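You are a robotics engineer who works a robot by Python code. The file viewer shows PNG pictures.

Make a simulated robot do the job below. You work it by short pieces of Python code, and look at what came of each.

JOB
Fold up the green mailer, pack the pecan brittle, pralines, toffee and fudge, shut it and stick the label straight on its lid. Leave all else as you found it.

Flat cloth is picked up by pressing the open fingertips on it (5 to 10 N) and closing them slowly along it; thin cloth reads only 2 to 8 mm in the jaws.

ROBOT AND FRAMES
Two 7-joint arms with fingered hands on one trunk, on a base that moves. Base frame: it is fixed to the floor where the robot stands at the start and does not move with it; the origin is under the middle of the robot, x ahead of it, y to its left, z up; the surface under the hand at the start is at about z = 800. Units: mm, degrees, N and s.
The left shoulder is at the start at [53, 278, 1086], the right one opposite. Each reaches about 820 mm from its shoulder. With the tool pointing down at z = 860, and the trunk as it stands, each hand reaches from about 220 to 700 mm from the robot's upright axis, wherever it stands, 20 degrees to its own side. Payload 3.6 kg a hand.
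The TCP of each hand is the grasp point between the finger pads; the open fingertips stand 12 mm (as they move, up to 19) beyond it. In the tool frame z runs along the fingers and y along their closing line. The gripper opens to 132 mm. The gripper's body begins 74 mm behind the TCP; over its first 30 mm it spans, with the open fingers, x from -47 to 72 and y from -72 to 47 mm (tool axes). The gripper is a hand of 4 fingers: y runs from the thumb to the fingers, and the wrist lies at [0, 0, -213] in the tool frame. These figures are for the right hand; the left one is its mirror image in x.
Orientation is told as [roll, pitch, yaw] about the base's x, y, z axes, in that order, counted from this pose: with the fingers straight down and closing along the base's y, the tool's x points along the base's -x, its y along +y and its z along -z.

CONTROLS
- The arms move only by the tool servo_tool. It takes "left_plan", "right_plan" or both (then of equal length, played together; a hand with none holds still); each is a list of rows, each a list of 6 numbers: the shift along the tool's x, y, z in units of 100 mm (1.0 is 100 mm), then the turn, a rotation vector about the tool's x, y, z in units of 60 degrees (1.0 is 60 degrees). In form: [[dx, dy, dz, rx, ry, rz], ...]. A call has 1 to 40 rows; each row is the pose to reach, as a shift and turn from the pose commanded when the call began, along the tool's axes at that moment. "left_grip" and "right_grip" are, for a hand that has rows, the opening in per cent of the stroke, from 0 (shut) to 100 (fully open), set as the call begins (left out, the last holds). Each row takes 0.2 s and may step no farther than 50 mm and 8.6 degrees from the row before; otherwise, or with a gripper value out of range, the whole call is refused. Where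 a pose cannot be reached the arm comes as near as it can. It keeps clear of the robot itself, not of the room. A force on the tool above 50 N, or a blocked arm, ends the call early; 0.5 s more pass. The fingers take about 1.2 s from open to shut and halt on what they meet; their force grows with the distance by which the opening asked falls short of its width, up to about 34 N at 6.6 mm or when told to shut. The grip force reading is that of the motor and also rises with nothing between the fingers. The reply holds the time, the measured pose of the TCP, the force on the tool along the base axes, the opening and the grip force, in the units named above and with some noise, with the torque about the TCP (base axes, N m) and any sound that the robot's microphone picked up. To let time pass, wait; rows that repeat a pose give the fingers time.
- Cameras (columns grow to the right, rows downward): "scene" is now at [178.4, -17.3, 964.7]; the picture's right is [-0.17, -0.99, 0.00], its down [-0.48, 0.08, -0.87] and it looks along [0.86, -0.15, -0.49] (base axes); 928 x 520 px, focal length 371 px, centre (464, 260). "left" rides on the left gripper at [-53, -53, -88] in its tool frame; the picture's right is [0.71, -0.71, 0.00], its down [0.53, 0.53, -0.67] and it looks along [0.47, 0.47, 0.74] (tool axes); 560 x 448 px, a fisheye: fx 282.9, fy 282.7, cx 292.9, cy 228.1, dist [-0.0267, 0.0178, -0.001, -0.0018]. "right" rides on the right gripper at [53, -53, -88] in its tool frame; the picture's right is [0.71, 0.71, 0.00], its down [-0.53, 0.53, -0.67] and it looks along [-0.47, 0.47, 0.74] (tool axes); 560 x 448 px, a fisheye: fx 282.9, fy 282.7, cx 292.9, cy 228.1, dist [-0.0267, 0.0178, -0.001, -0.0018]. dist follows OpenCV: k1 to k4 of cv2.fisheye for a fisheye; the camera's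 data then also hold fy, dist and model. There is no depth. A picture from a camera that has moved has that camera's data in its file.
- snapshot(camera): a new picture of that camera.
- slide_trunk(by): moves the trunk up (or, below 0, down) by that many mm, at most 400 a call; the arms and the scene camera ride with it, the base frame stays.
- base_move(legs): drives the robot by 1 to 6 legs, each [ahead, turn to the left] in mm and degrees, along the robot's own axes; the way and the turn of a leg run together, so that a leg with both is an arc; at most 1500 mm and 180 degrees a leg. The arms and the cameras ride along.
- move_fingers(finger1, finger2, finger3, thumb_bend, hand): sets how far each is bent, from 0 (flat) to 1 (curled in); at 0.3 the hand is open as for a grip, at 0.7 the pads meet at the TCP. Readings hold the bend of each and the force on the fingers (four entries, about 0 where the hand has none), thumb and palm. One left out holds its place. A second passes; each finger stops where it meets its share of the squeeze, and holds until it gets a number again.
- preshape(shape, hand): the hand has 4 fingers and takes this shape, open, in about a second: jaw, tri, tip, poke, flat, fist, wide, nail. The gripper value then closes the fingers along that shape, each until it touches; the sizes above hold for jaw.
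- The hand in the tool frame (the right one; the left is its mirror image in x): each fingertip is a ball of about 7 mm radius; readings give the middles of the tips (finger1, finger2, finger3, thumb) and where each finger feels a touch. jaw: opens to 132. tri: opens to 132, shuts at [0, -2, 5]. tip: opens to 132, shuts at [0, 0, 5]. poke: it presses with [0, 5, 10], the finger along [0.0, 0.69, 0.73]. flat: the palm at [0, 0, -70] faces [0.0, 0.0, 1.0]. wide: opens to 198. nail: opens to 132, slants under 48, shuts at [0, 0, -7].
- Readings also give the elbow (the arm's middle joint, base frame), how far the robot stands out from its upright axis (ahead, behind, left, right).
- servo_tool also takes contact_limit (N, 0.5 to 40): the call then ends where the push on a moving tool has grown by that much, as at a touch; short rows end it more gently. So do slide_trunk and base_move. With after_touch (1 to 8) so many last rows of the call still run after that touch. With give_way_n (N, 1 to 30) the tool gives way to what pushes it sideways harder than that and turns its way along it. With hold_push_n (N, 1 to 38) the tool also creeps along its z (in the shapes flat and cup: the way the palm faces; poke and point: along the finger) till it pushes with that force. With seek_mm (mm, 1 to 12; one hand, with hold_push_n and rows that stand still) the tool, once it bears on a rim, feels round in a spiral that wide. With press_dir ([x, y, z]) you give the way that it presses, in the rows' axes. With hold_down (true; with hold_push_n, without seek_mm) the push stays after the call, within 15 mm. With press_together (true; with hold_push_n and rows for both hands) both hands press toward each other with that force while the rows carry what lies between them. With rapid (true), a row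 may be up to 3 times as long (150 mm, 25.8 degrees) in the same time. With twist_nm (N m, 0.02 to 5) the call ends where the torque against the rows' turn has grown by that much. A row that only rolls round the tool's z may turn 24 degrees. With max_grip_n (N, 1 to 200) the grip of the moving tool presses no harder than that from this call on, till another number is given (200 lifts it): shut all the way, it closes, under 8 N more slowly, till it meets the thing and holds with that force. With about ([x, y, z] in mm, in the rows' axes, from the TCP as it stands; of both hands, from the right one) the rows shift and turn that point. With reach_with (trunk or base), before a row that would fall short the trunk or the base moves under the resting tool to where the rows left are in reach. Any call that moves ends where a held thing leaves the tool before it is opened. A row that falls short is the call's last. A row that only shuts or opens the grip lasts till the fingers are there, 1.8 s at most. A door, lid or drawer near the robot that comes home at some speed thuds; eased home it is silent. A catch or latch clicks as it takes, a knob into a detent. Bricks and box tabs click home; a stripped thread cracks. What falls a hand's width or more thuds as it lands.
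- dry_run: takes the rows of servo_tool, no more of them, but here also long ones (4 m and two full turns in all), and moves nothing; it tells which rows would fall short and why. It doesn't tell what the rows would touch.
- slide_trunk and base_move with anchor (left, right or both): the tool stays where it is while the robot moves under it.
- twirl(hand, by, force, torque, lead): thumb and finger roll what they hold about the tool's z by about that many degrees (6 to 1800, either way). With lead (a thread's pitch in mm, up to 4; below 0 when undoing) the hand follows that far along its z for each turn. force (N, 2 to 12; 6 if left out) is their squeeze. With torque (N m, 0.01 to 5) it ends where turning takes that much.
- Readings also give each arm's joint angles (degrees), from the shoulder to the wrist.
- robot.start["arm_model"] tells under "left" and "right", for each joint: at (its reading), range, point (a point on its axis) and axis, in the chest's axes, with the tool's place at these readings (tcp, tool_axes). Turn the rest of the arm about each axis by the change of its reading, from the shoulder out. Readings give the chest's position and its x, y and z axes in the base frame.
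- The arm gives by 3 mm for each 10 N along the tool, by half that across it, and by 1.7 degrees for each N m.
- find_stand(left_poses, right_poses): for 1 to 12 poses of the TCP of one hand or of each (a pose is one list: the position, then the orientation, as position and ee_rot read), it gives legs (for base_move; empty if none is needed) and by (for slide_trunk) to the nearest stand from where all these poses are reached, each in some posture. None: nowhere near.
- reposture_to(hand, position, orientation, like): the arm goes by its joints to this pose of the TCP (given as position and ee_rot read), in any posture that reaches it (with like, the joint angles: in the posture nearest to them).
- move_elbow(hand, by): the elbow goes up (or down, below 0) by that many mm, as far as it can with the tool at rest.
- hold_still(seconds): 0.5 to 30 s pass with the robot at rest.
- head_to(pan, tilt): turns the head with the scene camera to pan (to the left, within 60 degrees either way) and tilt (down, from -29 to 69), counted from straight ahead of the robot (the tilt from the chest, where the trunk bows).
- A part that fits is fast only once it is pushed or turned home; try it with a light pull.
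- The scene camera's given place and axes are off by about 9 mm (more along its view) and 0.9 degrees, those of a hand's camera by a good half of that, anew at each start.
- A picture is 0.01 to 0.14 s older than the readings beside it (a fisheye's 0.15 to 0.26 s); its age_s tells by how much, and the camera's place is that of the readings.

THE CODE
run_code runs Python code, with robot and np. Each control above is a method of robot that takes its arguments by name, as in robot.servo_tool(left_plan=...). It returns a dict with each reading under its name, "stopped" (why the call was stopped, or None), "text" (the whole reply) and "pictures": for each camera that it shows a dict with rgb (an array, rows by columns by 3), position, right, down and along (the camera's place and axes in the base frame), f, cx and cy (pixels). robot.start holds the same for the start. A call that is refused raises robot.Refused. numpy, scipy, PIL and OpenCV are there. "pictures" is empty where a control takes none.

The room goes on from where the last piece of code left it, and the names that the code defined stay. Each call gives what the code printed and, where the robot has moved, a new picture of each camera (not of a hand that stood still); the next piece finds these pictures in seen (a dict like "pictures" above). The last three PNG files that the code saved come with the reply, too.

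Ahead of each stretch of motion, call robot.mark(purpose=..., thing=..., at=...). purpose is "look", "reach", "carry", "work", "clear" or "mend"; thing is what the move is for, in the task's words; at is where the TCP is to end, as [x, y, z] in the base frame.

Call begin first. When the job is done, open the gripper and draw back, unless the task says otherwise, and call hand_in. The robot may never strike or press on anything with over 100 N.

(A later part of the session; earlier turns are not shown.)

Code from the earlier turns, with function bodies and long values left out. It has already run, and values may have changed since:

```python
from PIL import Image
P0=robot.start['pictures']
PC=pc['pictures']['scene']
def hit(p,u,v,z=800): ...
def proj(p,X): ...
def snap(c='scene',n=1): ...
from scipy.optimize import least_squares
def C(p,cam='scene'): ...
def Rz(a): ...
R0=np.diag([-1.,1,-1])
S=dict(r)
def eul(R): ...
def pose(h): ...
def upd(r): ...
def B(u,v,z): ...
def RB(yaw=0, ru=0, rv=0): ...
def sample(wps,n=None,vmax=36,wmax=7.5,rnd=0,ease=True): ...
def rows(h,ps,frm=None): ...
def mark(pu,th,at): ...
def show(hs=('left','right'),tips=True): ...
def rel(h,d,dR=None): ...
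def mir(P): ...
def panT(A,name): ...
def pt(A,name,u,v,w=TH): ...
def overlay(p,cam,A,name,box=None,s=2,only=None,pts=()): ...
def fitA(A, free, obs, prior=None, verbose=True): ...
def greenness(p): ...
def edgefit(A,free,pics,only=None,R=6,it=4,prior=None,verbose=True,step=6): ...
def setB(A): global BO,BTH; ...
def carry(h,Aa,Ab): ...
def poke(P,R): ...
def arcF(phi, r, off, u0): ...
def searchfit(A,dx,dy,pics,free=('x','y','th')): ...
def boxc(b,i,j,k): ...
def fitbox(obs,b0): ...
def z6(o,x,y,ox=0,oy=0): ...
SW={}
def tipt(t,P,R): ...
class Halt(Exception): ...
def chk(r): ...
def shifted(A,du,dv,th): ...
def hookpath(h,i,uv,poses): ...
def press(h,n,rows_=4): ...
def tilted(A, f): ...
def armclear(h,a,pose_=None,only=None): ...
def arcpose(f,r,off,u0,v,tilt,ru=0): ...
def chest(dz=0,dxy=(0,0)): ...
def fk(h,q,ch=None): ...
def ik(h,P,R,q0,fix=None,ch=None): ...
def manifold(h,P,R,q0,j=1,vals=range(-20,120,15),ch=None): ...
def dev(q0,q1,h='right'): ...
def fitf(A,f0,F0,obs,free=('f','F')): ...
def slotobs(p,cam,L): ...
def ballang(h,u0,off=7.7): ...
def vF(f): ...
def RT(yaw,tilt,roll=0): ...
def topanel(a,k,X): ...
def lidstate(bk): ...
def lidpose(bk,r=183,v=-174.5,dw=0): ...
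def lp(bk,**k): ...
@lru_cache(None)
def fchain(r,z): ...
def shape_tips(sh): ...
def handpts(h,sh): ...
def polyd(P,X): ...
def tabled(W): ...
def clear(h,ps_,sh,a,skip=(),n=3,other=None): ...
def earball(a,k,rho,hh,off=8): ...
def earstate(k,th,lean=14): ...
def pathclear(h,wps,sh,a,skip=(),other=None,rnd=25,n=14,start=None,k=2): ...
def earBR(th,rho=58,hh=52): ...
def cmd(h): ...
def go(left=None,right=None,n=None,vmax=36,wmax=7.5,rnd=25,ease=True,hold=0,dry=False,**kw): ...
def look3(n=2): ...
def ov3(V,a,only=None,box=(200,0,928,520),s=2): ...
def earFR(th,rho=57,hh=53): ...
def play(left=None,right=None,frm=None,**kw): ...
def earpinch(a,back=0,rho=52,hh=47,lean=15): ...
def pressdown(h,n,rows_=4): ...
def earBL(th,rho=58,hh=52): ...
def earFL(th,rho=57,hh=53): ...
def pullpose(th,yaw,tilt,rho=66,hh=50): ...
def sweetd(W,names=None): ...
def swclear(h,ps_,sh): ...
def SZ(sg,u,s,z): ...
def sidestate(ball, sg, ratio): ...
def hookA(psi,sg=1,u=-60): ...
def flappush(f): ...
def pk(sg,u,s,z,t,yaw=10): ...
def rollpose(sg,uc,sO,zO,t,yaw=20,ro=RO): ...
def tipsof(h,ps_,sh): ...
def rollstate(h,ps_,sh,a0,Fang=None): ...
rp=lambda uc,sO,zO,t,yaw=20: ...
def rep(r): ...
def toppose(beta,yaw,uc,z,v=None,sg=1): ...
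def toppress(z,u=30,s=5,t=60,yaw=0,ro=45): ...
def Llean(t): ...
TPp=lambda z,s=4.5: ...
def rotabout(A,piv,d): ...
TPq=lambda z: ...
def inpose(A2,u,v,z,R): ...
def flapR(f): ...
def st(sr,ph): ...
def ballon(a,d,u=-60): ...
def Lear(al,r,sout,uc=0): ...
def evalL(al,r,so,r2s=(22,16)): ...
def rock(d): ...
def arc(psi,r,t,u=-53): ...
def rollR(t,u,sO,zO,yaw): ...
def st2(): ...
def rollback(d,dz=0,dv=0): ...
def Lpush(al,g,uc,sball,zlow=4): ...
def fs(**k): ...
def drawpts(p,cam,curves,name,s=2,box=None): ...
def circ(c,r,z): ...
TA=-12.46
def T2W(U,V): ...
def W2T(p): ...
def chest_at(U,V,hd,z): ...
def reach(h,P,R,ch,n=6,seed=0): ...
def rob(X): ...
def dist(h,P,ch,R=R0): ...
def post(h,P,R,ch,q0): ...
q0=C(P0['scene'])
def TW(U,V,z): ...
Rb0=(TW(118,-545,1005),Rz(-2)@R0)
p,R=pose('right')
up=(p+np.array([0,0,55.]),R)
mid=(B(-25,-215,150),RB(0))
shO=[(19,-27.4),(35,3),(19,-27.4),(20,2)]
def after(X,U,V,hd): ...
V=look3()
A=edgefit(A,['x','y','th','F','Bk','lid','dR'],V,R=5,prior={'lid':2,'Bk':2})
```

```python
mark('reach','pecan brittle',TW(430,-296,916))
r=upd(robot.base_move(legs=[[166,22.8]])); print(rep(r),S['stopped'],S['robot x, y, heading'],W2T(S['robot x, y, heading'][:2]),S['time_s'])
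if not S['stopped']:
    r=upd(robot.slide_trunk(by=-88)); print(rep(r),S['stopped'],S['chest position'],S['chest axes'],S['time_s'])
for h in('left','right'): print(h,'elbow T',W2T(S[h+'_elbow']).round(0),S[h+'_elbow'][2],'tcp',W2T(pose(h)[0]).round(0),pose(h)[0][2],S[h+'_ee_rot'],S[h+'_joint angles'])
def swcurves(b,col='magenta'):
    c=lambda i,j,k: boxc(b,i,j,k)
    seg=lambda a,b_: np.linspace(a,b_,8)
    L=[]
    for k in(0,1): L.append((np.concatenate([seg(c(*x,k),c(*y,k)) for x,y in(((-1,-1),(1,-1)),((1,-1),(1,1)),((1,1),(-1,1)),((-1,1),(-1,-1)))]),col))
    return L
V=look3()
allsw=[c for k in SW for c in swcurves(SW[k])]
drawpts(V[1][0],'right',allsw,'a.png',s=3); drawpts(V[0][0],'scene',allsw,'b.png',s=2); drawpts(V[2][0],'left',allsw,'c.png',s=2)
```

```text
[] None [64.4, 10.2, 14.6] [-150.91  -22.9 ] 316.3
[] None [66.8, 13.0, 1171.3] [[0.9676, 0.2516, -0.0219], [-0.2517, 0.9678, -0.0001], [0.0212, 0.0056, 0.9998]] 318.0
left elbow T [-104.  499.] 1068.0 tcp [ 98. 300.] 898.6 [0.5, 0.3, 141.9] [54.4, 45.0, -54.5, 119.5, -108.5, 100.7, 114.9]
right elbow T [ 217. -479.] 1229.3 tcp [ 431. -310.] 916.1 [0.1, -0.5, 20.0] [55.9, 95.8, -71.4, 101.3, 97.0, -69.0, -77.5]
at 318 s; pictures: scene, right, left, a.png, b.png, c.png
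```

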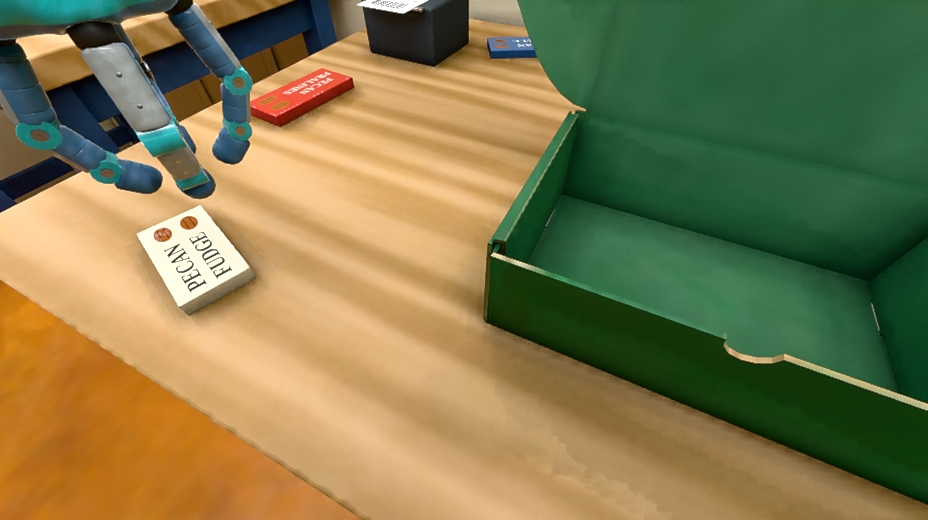

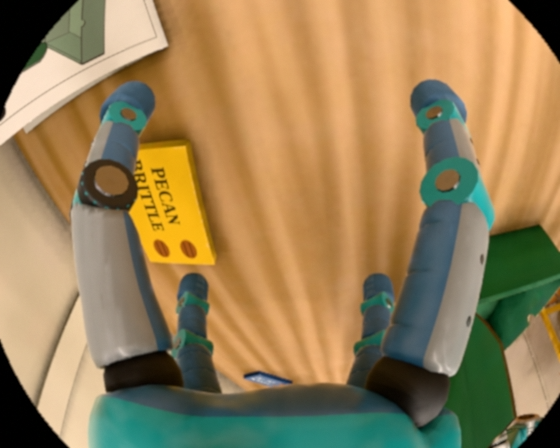

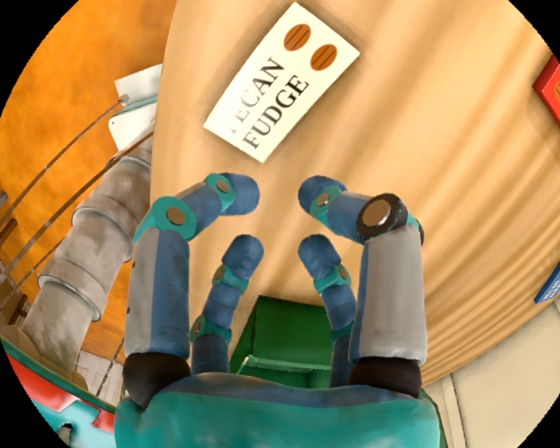

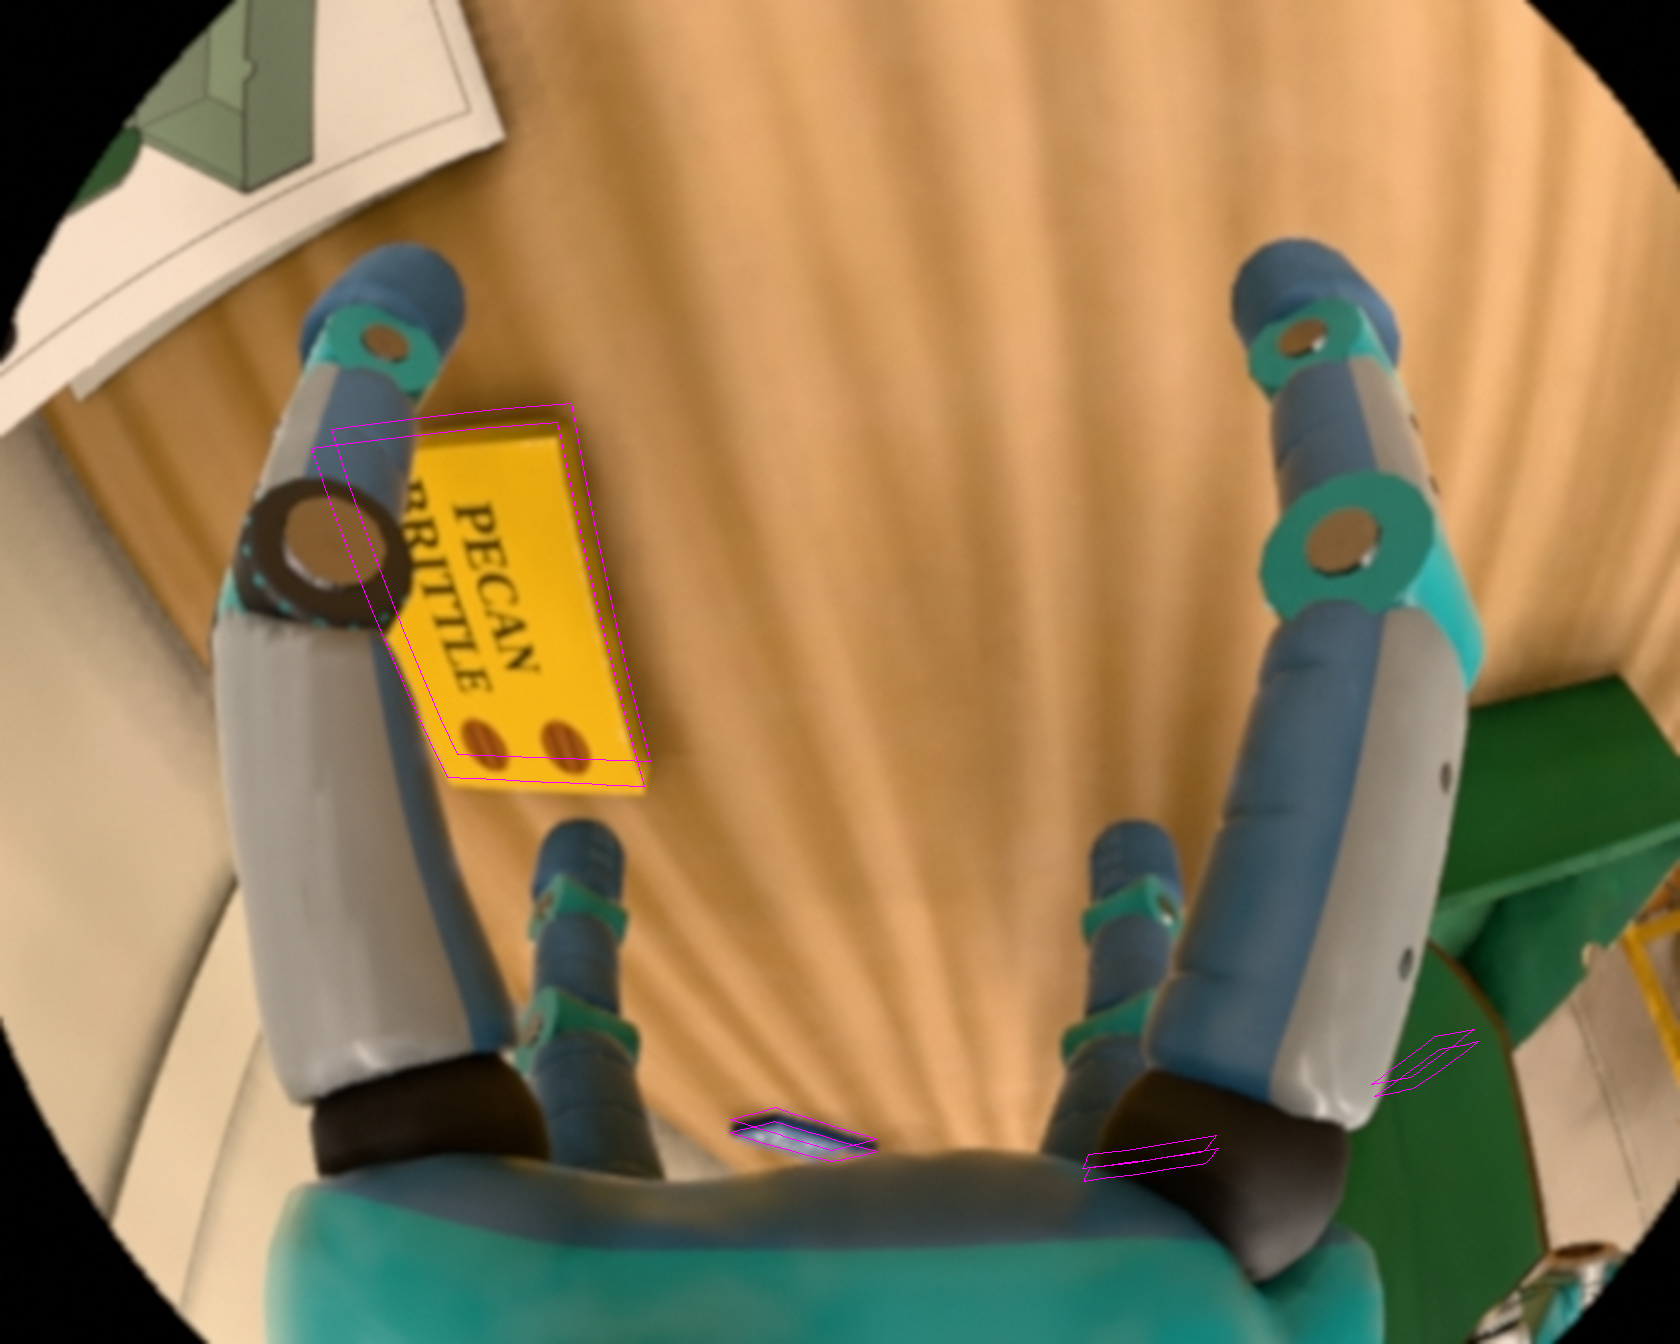

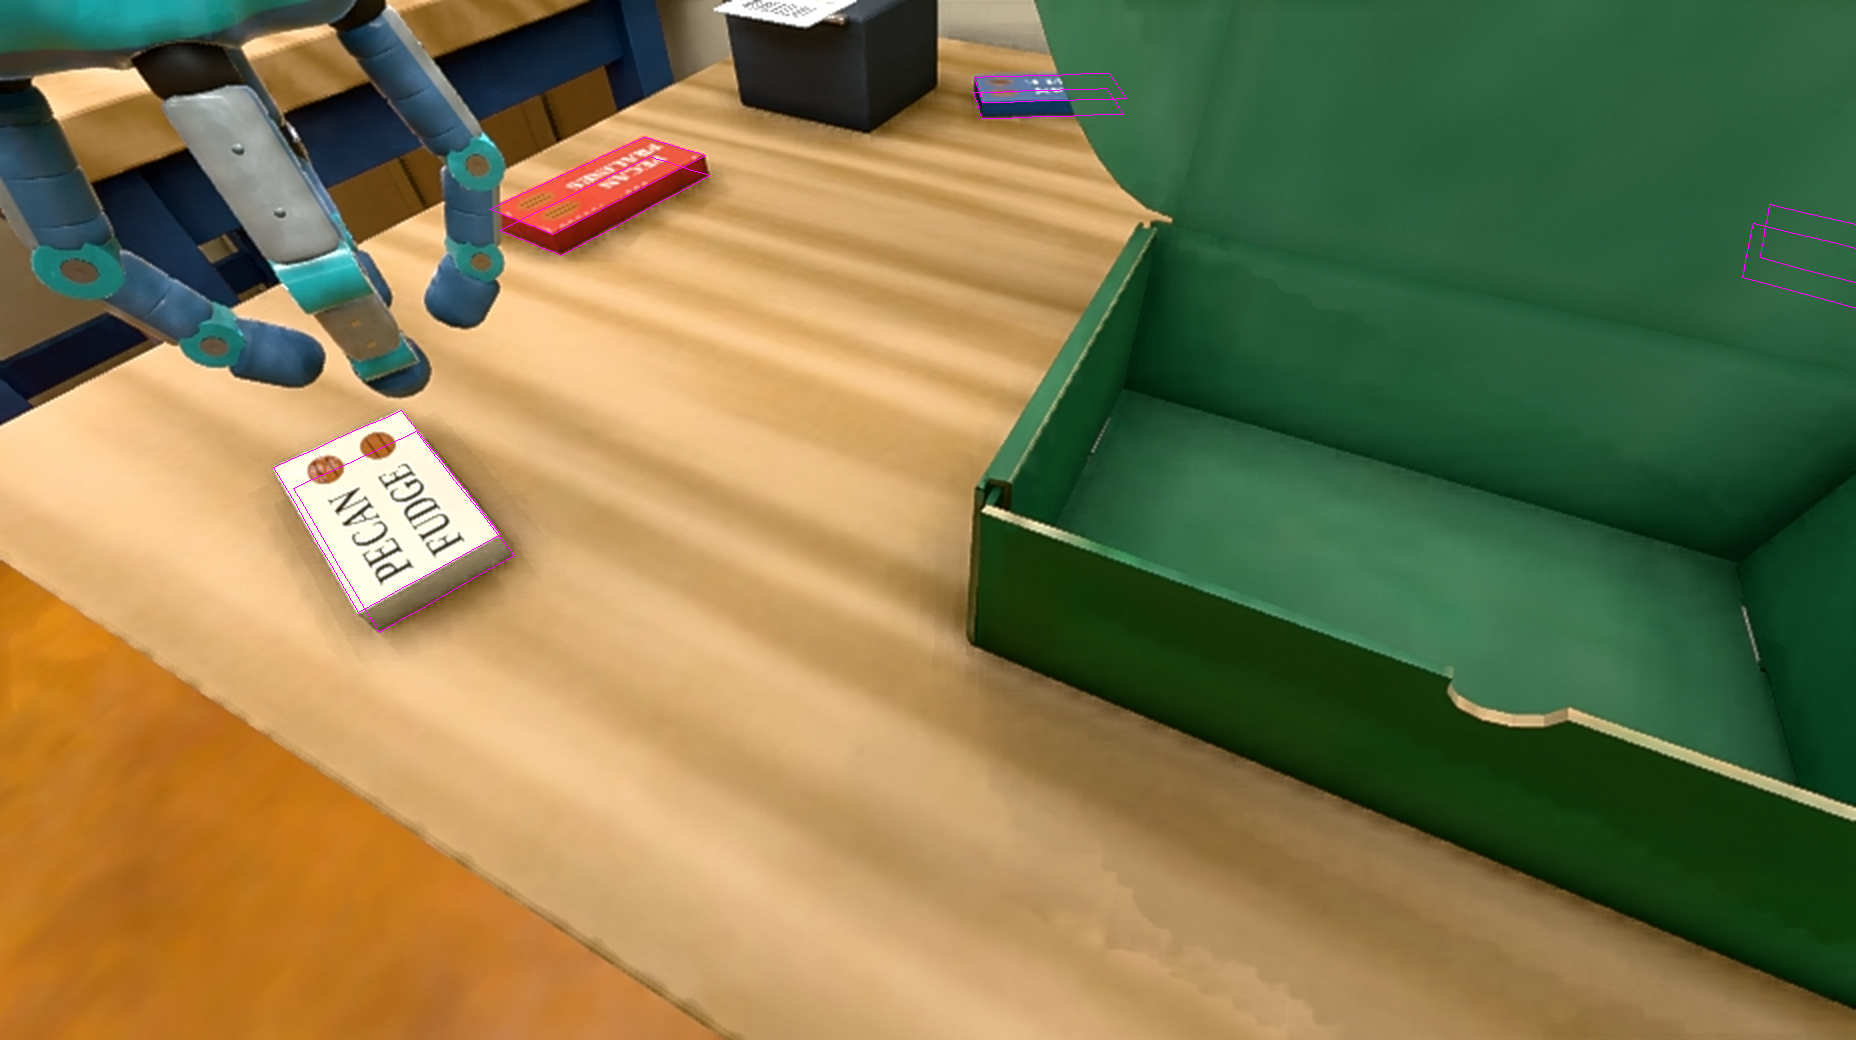

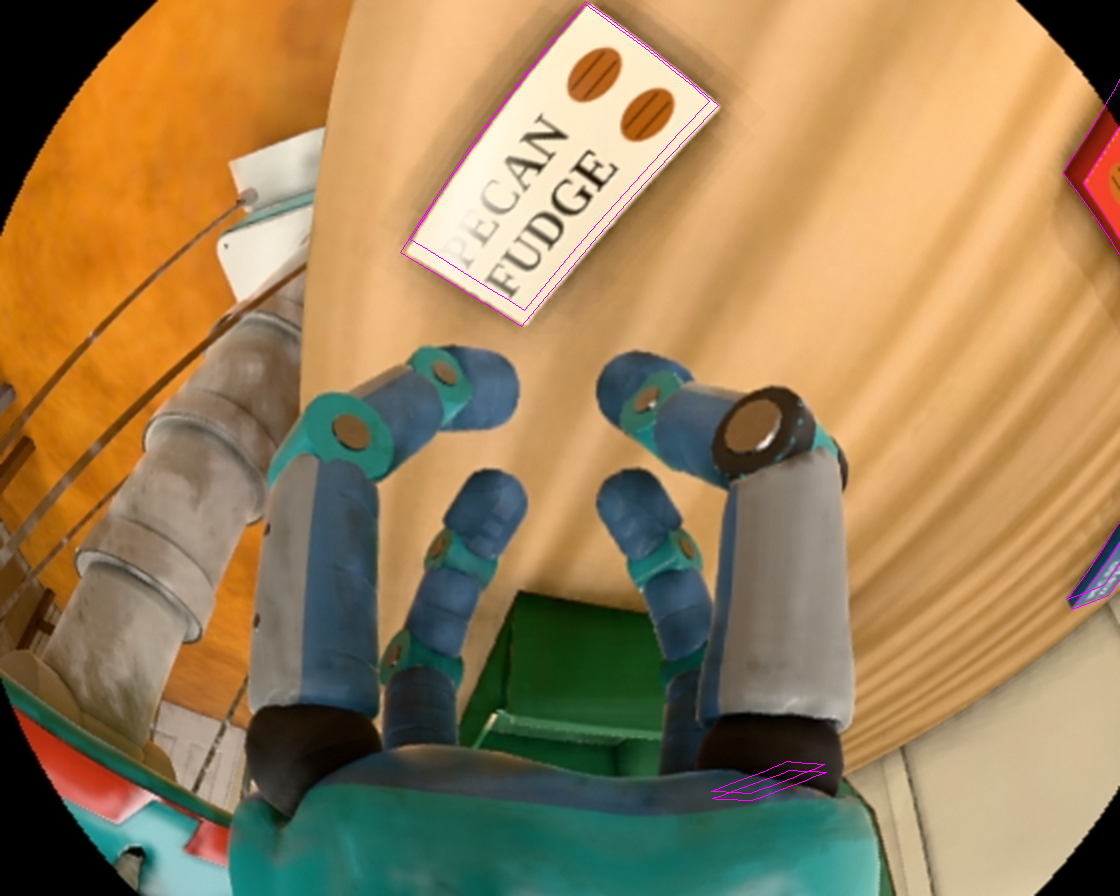

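```python
b=SW['brittle'].copy(); b[:2]+=4*np.array([np.cos(np.radians(b[2])),np.sin(np.radians(b[2]))]); SW['brittle']=b
Rg=Rz(b[2]-45)@R0
Pre=(np.r_[b[:2],838],Rg); G=(np.r_[b[:2],813.5],Rg)
Wm=(np.r_[b[:2],868]+np.r_[Rz(TA)[:2,:2]@[-22,-8],0],Rg)
print(go(right=[Wm,Pre,G],dry=True))
mark('reach','pecan brittle',G[0])
r=chk(go(right=[Wm,Pre],right_grip=100)); show(('right',)); print(pose('right')[0],W2T(S['right_elbow']),S['right_elbow'][2])
Vr=snap('right',3)
drawpts(Vr,'right',swcurves(b),'a.png',s=3)
```

```text
every row is in reach
right fingertips at the last pose, as now bent (base frame): [[648.0, -394.0, 808.0], [692.0, -302.0, 807.0], [785.0, -345.0, 808.0], [741.0, -438.0, 808.0]]
t 319.7 stopped None
right B [ 349.4 -239.3   39.6] eulB [ 0.1  0.2 31.6] F_B [ 1.4  0.6 -0.1] T [-0.01  0.02 -0.01] open 131.0 gf 0.0 ff [0.1, 0.1, 0.0, 0.1, 0.1, 0.0]
   tipsB [[287.8, -276.5, 34.9], [311.8, -178.7, 33.8], [411.2, -200.5, 34.2], [387.6, -301.3, 34.1]] j [61.1, 61.0, -70.8, 49.1, 93.3, -74.0, -96.1]
[ 714.3 -367.5  839.6] [ 301.28 -350.76] 1133.0
at 320 s; pictures: scene, right, a.png
```

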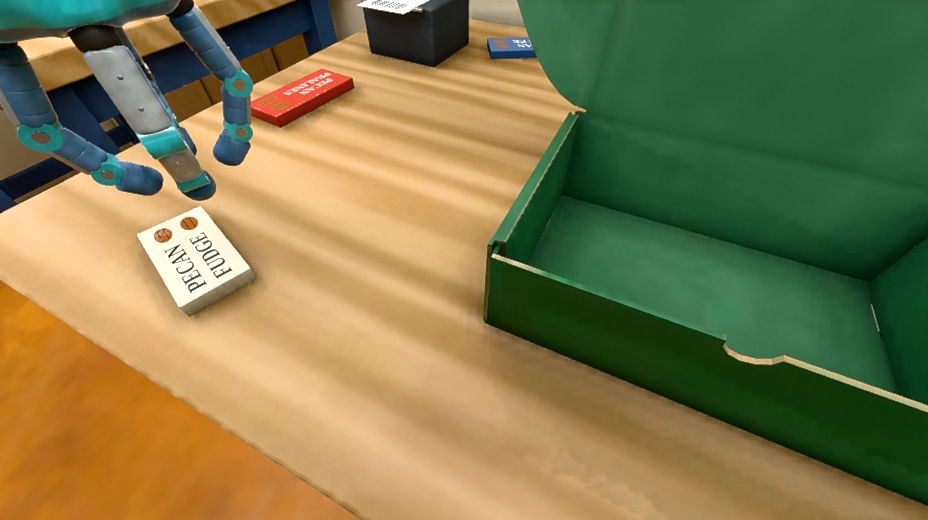

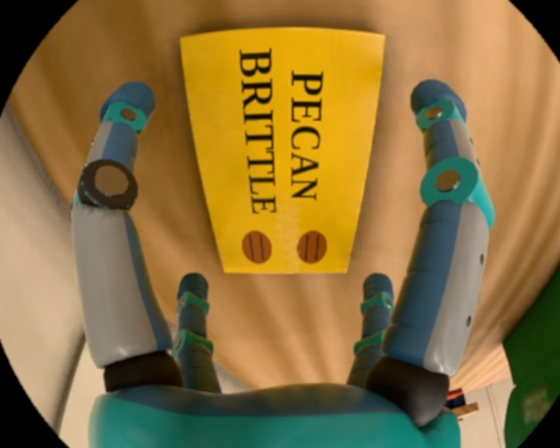

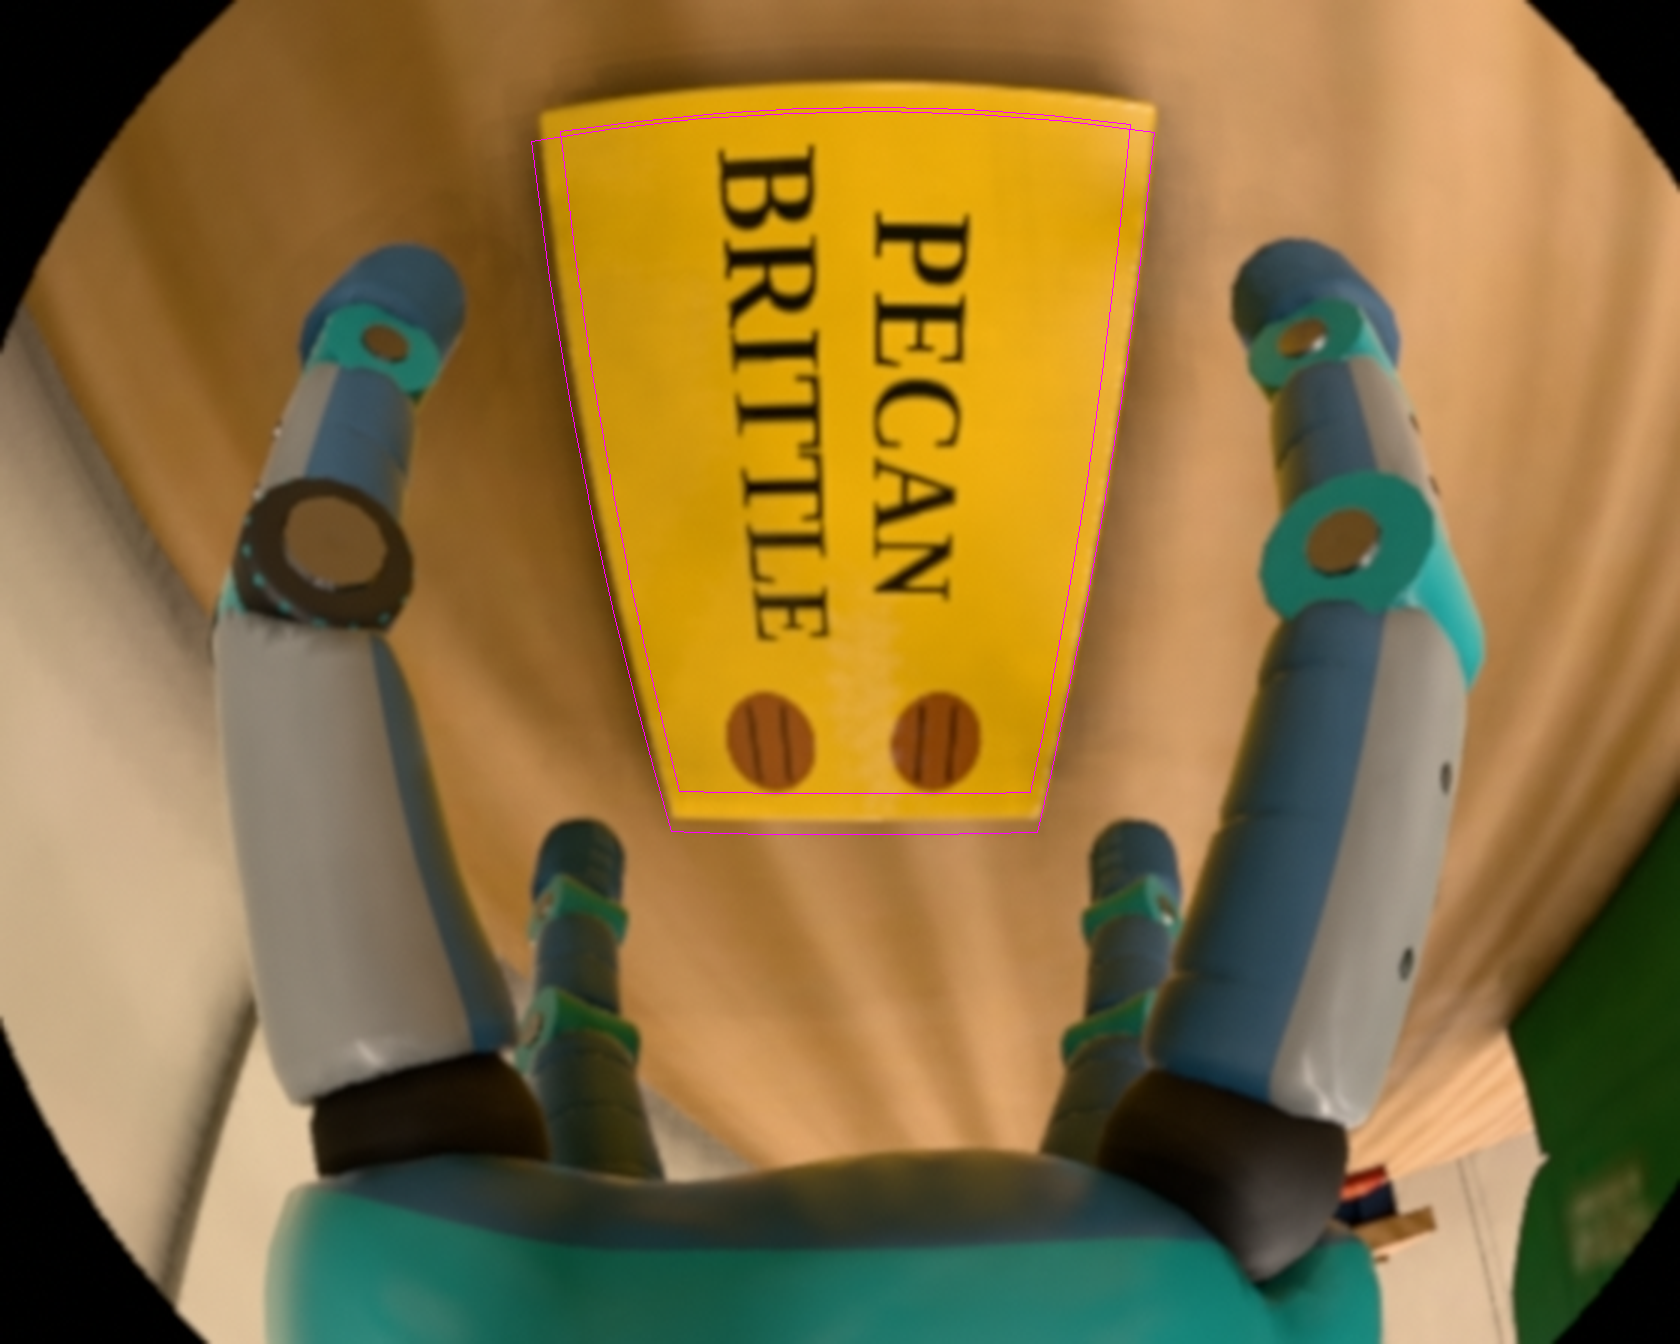

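```python
def toolof(p,h):
    sx=1 if h=='right' else -1
    Mc=np.array([[0.7071,0.7071*sx,0],[-0.526*sx,0.526,-0.669],[-0.473*sx,0.473,0.743]]) # rows: right, down, along in tool axes
    Wc=np.array([p['right'],p['down'],p['along']]); u,_,vt=np.linalg.svd(Wc.T@Mc); R=u@vt
    return np.array(p['position'])-R@np.array([53*sx,-53,-88.]),R
def fittop(p,h,b,px,freeH=False):
    q=C(p,h); cs=[(i,j,1) for i in(-1,1) for j in(-1,1)]
    pr=[proj(q,boxc(b,*c)) for c in cs]
    ob=[(cs[int(np.argmin([np.linalg.norm(x-np.array(u)) for x in pr]))],np.array(u)) for u in px]
    def f(x):
        bb=np.r_[x[:3],x[3],x[4],b[5]+x[5]]
        return np.r_[np.concatenate([proj(q,boxc(bb,*c))-u for c,u in ob]),(x[3]-b[3])/2,(x[4]-b[4])/1.5,x[5]/1.5]
    s=least_squares(f,np.r_[b[:5],0]); x=s.x
    pt_,Rt=toolof(p,h); print('fit',x.round(1),'rms',np.sqrt(np.mean(s.fun[:-3]**2)).round(2),'tool',pt_.round(1),eul(Rt).round(1))
    return np.r_[x[:5],b[5]],pt_,Rt
bf,pt_,Rt=fittop(Vr,'right',b,np.array([(541,112),(1157,104),(1043,819),(672,818)])/3)
dxy=bf[:2]-pt_[:2]; dyaw=(bf[2]-45)-eul(Rt)[2]; print(dxy,dyaw,pt_[2])
pc,Rc=pose('right')
G=(pc+np.r_[dxy,813.3-pt_[2]],Rz(dyaw)@Rc); G1=(G[0]+np.array([0,0,14.]),G[1])
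r=upd(robot.servo_tool(right_plan=rows('right',sample([(pc,Rc),G1,G],4,rnd=3),(pc,Rc)),contact_limit=3)); show(('right',))
```

```text
fit [ 714.3 -373.8   64.6  141.    80.5   -0.8] rms 0.42 tool [ 714.2 -370.3  838.6] [ 0.   0.1 19.6]
[ 0.12 -3.47] -0.04484487529995462 838.6156440946096
t 321.3 stopped None
right B [ 351.8 -244.2   10.8] eulB [ 0.1  0.1 31.6] F_B [ 0.3 -0.3  0.8] T [0.06 0.   0.02] open 131.0 gf 0.0 ff [0.1, 0.2, 0.2, 0.0, 0.0, 0.0]
   tipsB [[289.3, -282.9, 6.1], [313.5, -181.6, 5.1], [413.7, -205.4, 5.6], [390.1, -306.2, 5.3]] j [59.2, 57.8, -70.4, 43.7, 93.0, -71.8, -99.1]
at 321 s; pictures: scene, right
```

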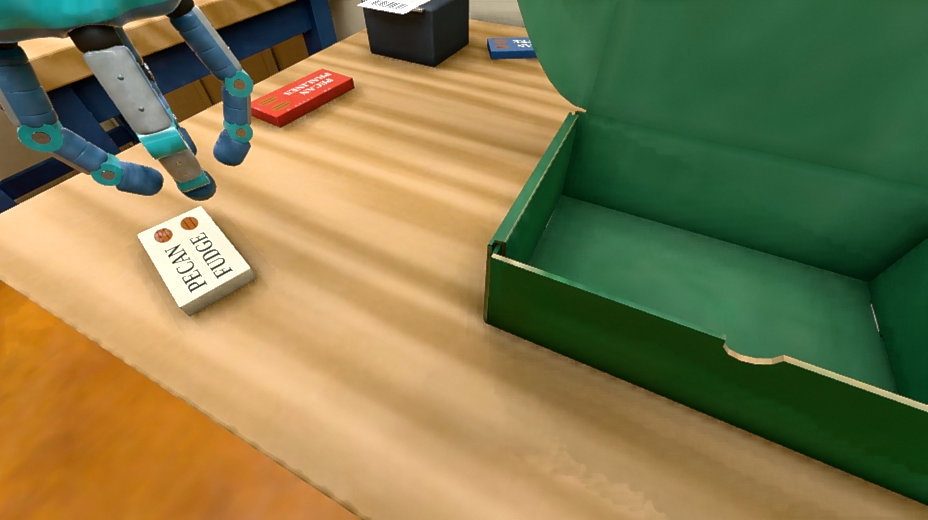

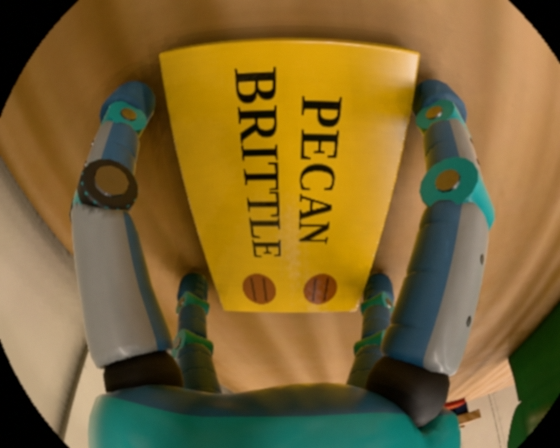

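```python
r=chk(upd(robot.servo_tool(right_plan=[[0]*6],right_grip=0,max_grip_n=14))); show(('right',))
pc,Rc=cmd('right')
Ca=(pc+np.array([0,0,45.]),Rc); Cb=(TW(430,-305,905),Rz(28)@R0); Cc=(TW(275,-305,915),RB(45))
print(go(right=[Ca,Cb,Cc],dry=True))
assert S['right_opening']>100
mark('carry','pecan brittle',Cc[0])
r=chk(go(right=[Ca,Cb,Cc],vmax=36,rnd=30)); show(('right',)); print(W2T(S['right_elbow']),S['right_elbow'][2])
```

```text
t 322.2 stopped None
right B [ 351.5 -244.1   10.9] eulB [ 0.1  0.1 31.6] F_B [-0.2  0.8 -0.7] T [ 0.   -0.05  0.  ] open 116.6 gf 7.1 ff [1.1, 0.8, 1.1, 0.0, 0.9, 0.0]
   tipsB [[297.4, -277.1, 5.7], [317.5, -188.3, 6.3], [405.6, -210.9, 5.9], [385.5, -300.0, 6.3]] j [59.2, 58.0, -70.4, 44.1, 93.0, -71.8, -98.9]
   | left_mean force: [-0.17, 0.08, -0.03] | right_mean force: [-0.07, 0.03, 0.2] | right_touch: [[61.3, -3.9, 4.8], [-4.3, 61.1, 5.6], [-61.1, 3.5, 6.5], [4.1, -60.8, 4.4]]
every row is in reach
right fingertips at the last pose, as now bent (base frame): [[367.0, -392.0, 910.0], [385.0, -303.0, 910.0], [474.0, -322.0, 911.0], [456.0, -411.0, 911.0]]
t 325.1 stopped None
right B [  59.8 -290.   116.5] eulB [-0.2 -0.2 44.5] F_B [-0.1 -0.  -1.5] T [ 0.01 -0.04  0.  ] open 113.2 gf 14.2 ff [12.9, 12.6, 12.6, 0.0, 12.9, 0.1]
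   tipsB [[15.8, -333.6, 110.2], [16.2, -245.8, 110.5], [104.2, -246.4, 111.6], [103.6, -334.8, 110.6]] j [45.2, 113.2, -69.4, 136.8, 87.9, -58.3, -69.3]
   | right_touch: [[59.1, -2.7, 6.5], [-2.8, 58.9, 6.0], [-58.8, 2.7, 6.3], [2.7, -60.9, 2.5]]
[ 148.18 -517.21] 1282.7
at 325 s; pictures: scene, right
```

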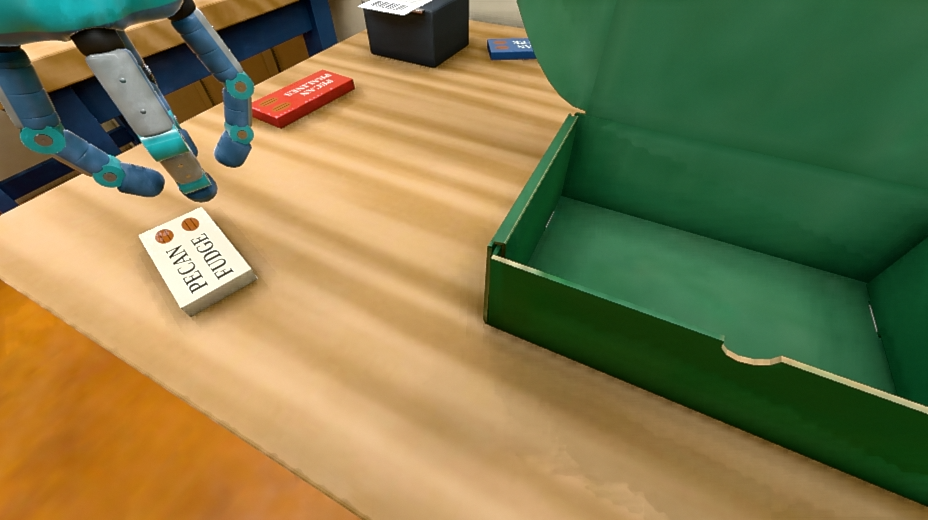

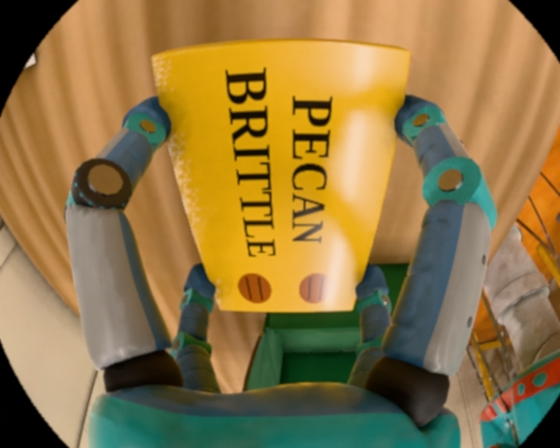

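```python
L0=(TW(69,465,905),Rz(208)@R0)
print(go(left=[L0],dry=True))
mark('reach','pralines',L0[0])
r=chk(go(left=[L0],left_grip=83,wmax=8.3))
mark('carry','pecan brittle',pose('right')[0])
r=upd(robot.base_move(legs=[[0,-26.6]],anchor='right')); print(rep(r),S['stopped'],S['robot x, y, heading'],W2T(S['robot x, y, heading'][:2]),S['time_s'])
def arms():
    for h in('left','right'): print(h,'elbow T',W2T(S[h+'_elbow']).round(0),S[h+'_elbow'][2],'tcp',W2T(pose(h)[0]).round(0),pose(h)[0][2],S[h+'_ee_rot'],S[h+'_joint angles'],S[h+'_opening'],S[h+'_grasp_force'])
arms()
V=look3(); A1=edgefit(A,['x','y','th','F','Bk'],V,R=5,prior={'F':2,'Bk':2}); ov3(V,A1,box=(100,0,828,520))
drawpts(V[2][0],'left',[c for k in SW for c in swcurves(SW[k])],'c.png',s=2)
```

```text
every row is in reach
left fingertips at the last pose, as now bent (base frame): [[365.0, 429.0, 900.0], [394.0, 420.0, 899.0], [403.0, 449.0, 900.0], [374.0, 458.0, 900.0]]
[] None [67.4, 36.0, -11.6] [-153.55    2.94] 333.2
left elbow T [ 60. 522.] 1084.9 tcp [261. 317.] 904.6 [0.0, -0.1, -178.2] [44.5, 59.7, -40.7, 111.4, -106.2, 99.2, 155.4] 106.6 0.1
right elbow T [  92. -515.] 1173.6 tcp [ 279. -301.] 915.0 [-0.2, 0.1, 33.3] [65.3, 70.0, -68.6, 110.7, 85.5, -81.7, -80.4] 113.5 13.9
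{'x': 420.2, 'y': -60.9, 'th': -11.9, 'F': 84.7, 'Bk': 87.1} n {'Bk': 8, 'F': 91, 'IL': 1, 'IR': 20, 'SL': 61, 'SR': 62, 'TL': 29, 'TR': 42, 'base': 78, 'dL': 12, 'dR': 39, 'eBL': 1, 'eBR': 11, 'eFL': 24, 'eFR': 16, 'lid': 8, 'tuck': 0} med 0.81
at 333 s; pictures: scene, right, left, a.png, b.png, c.png
```

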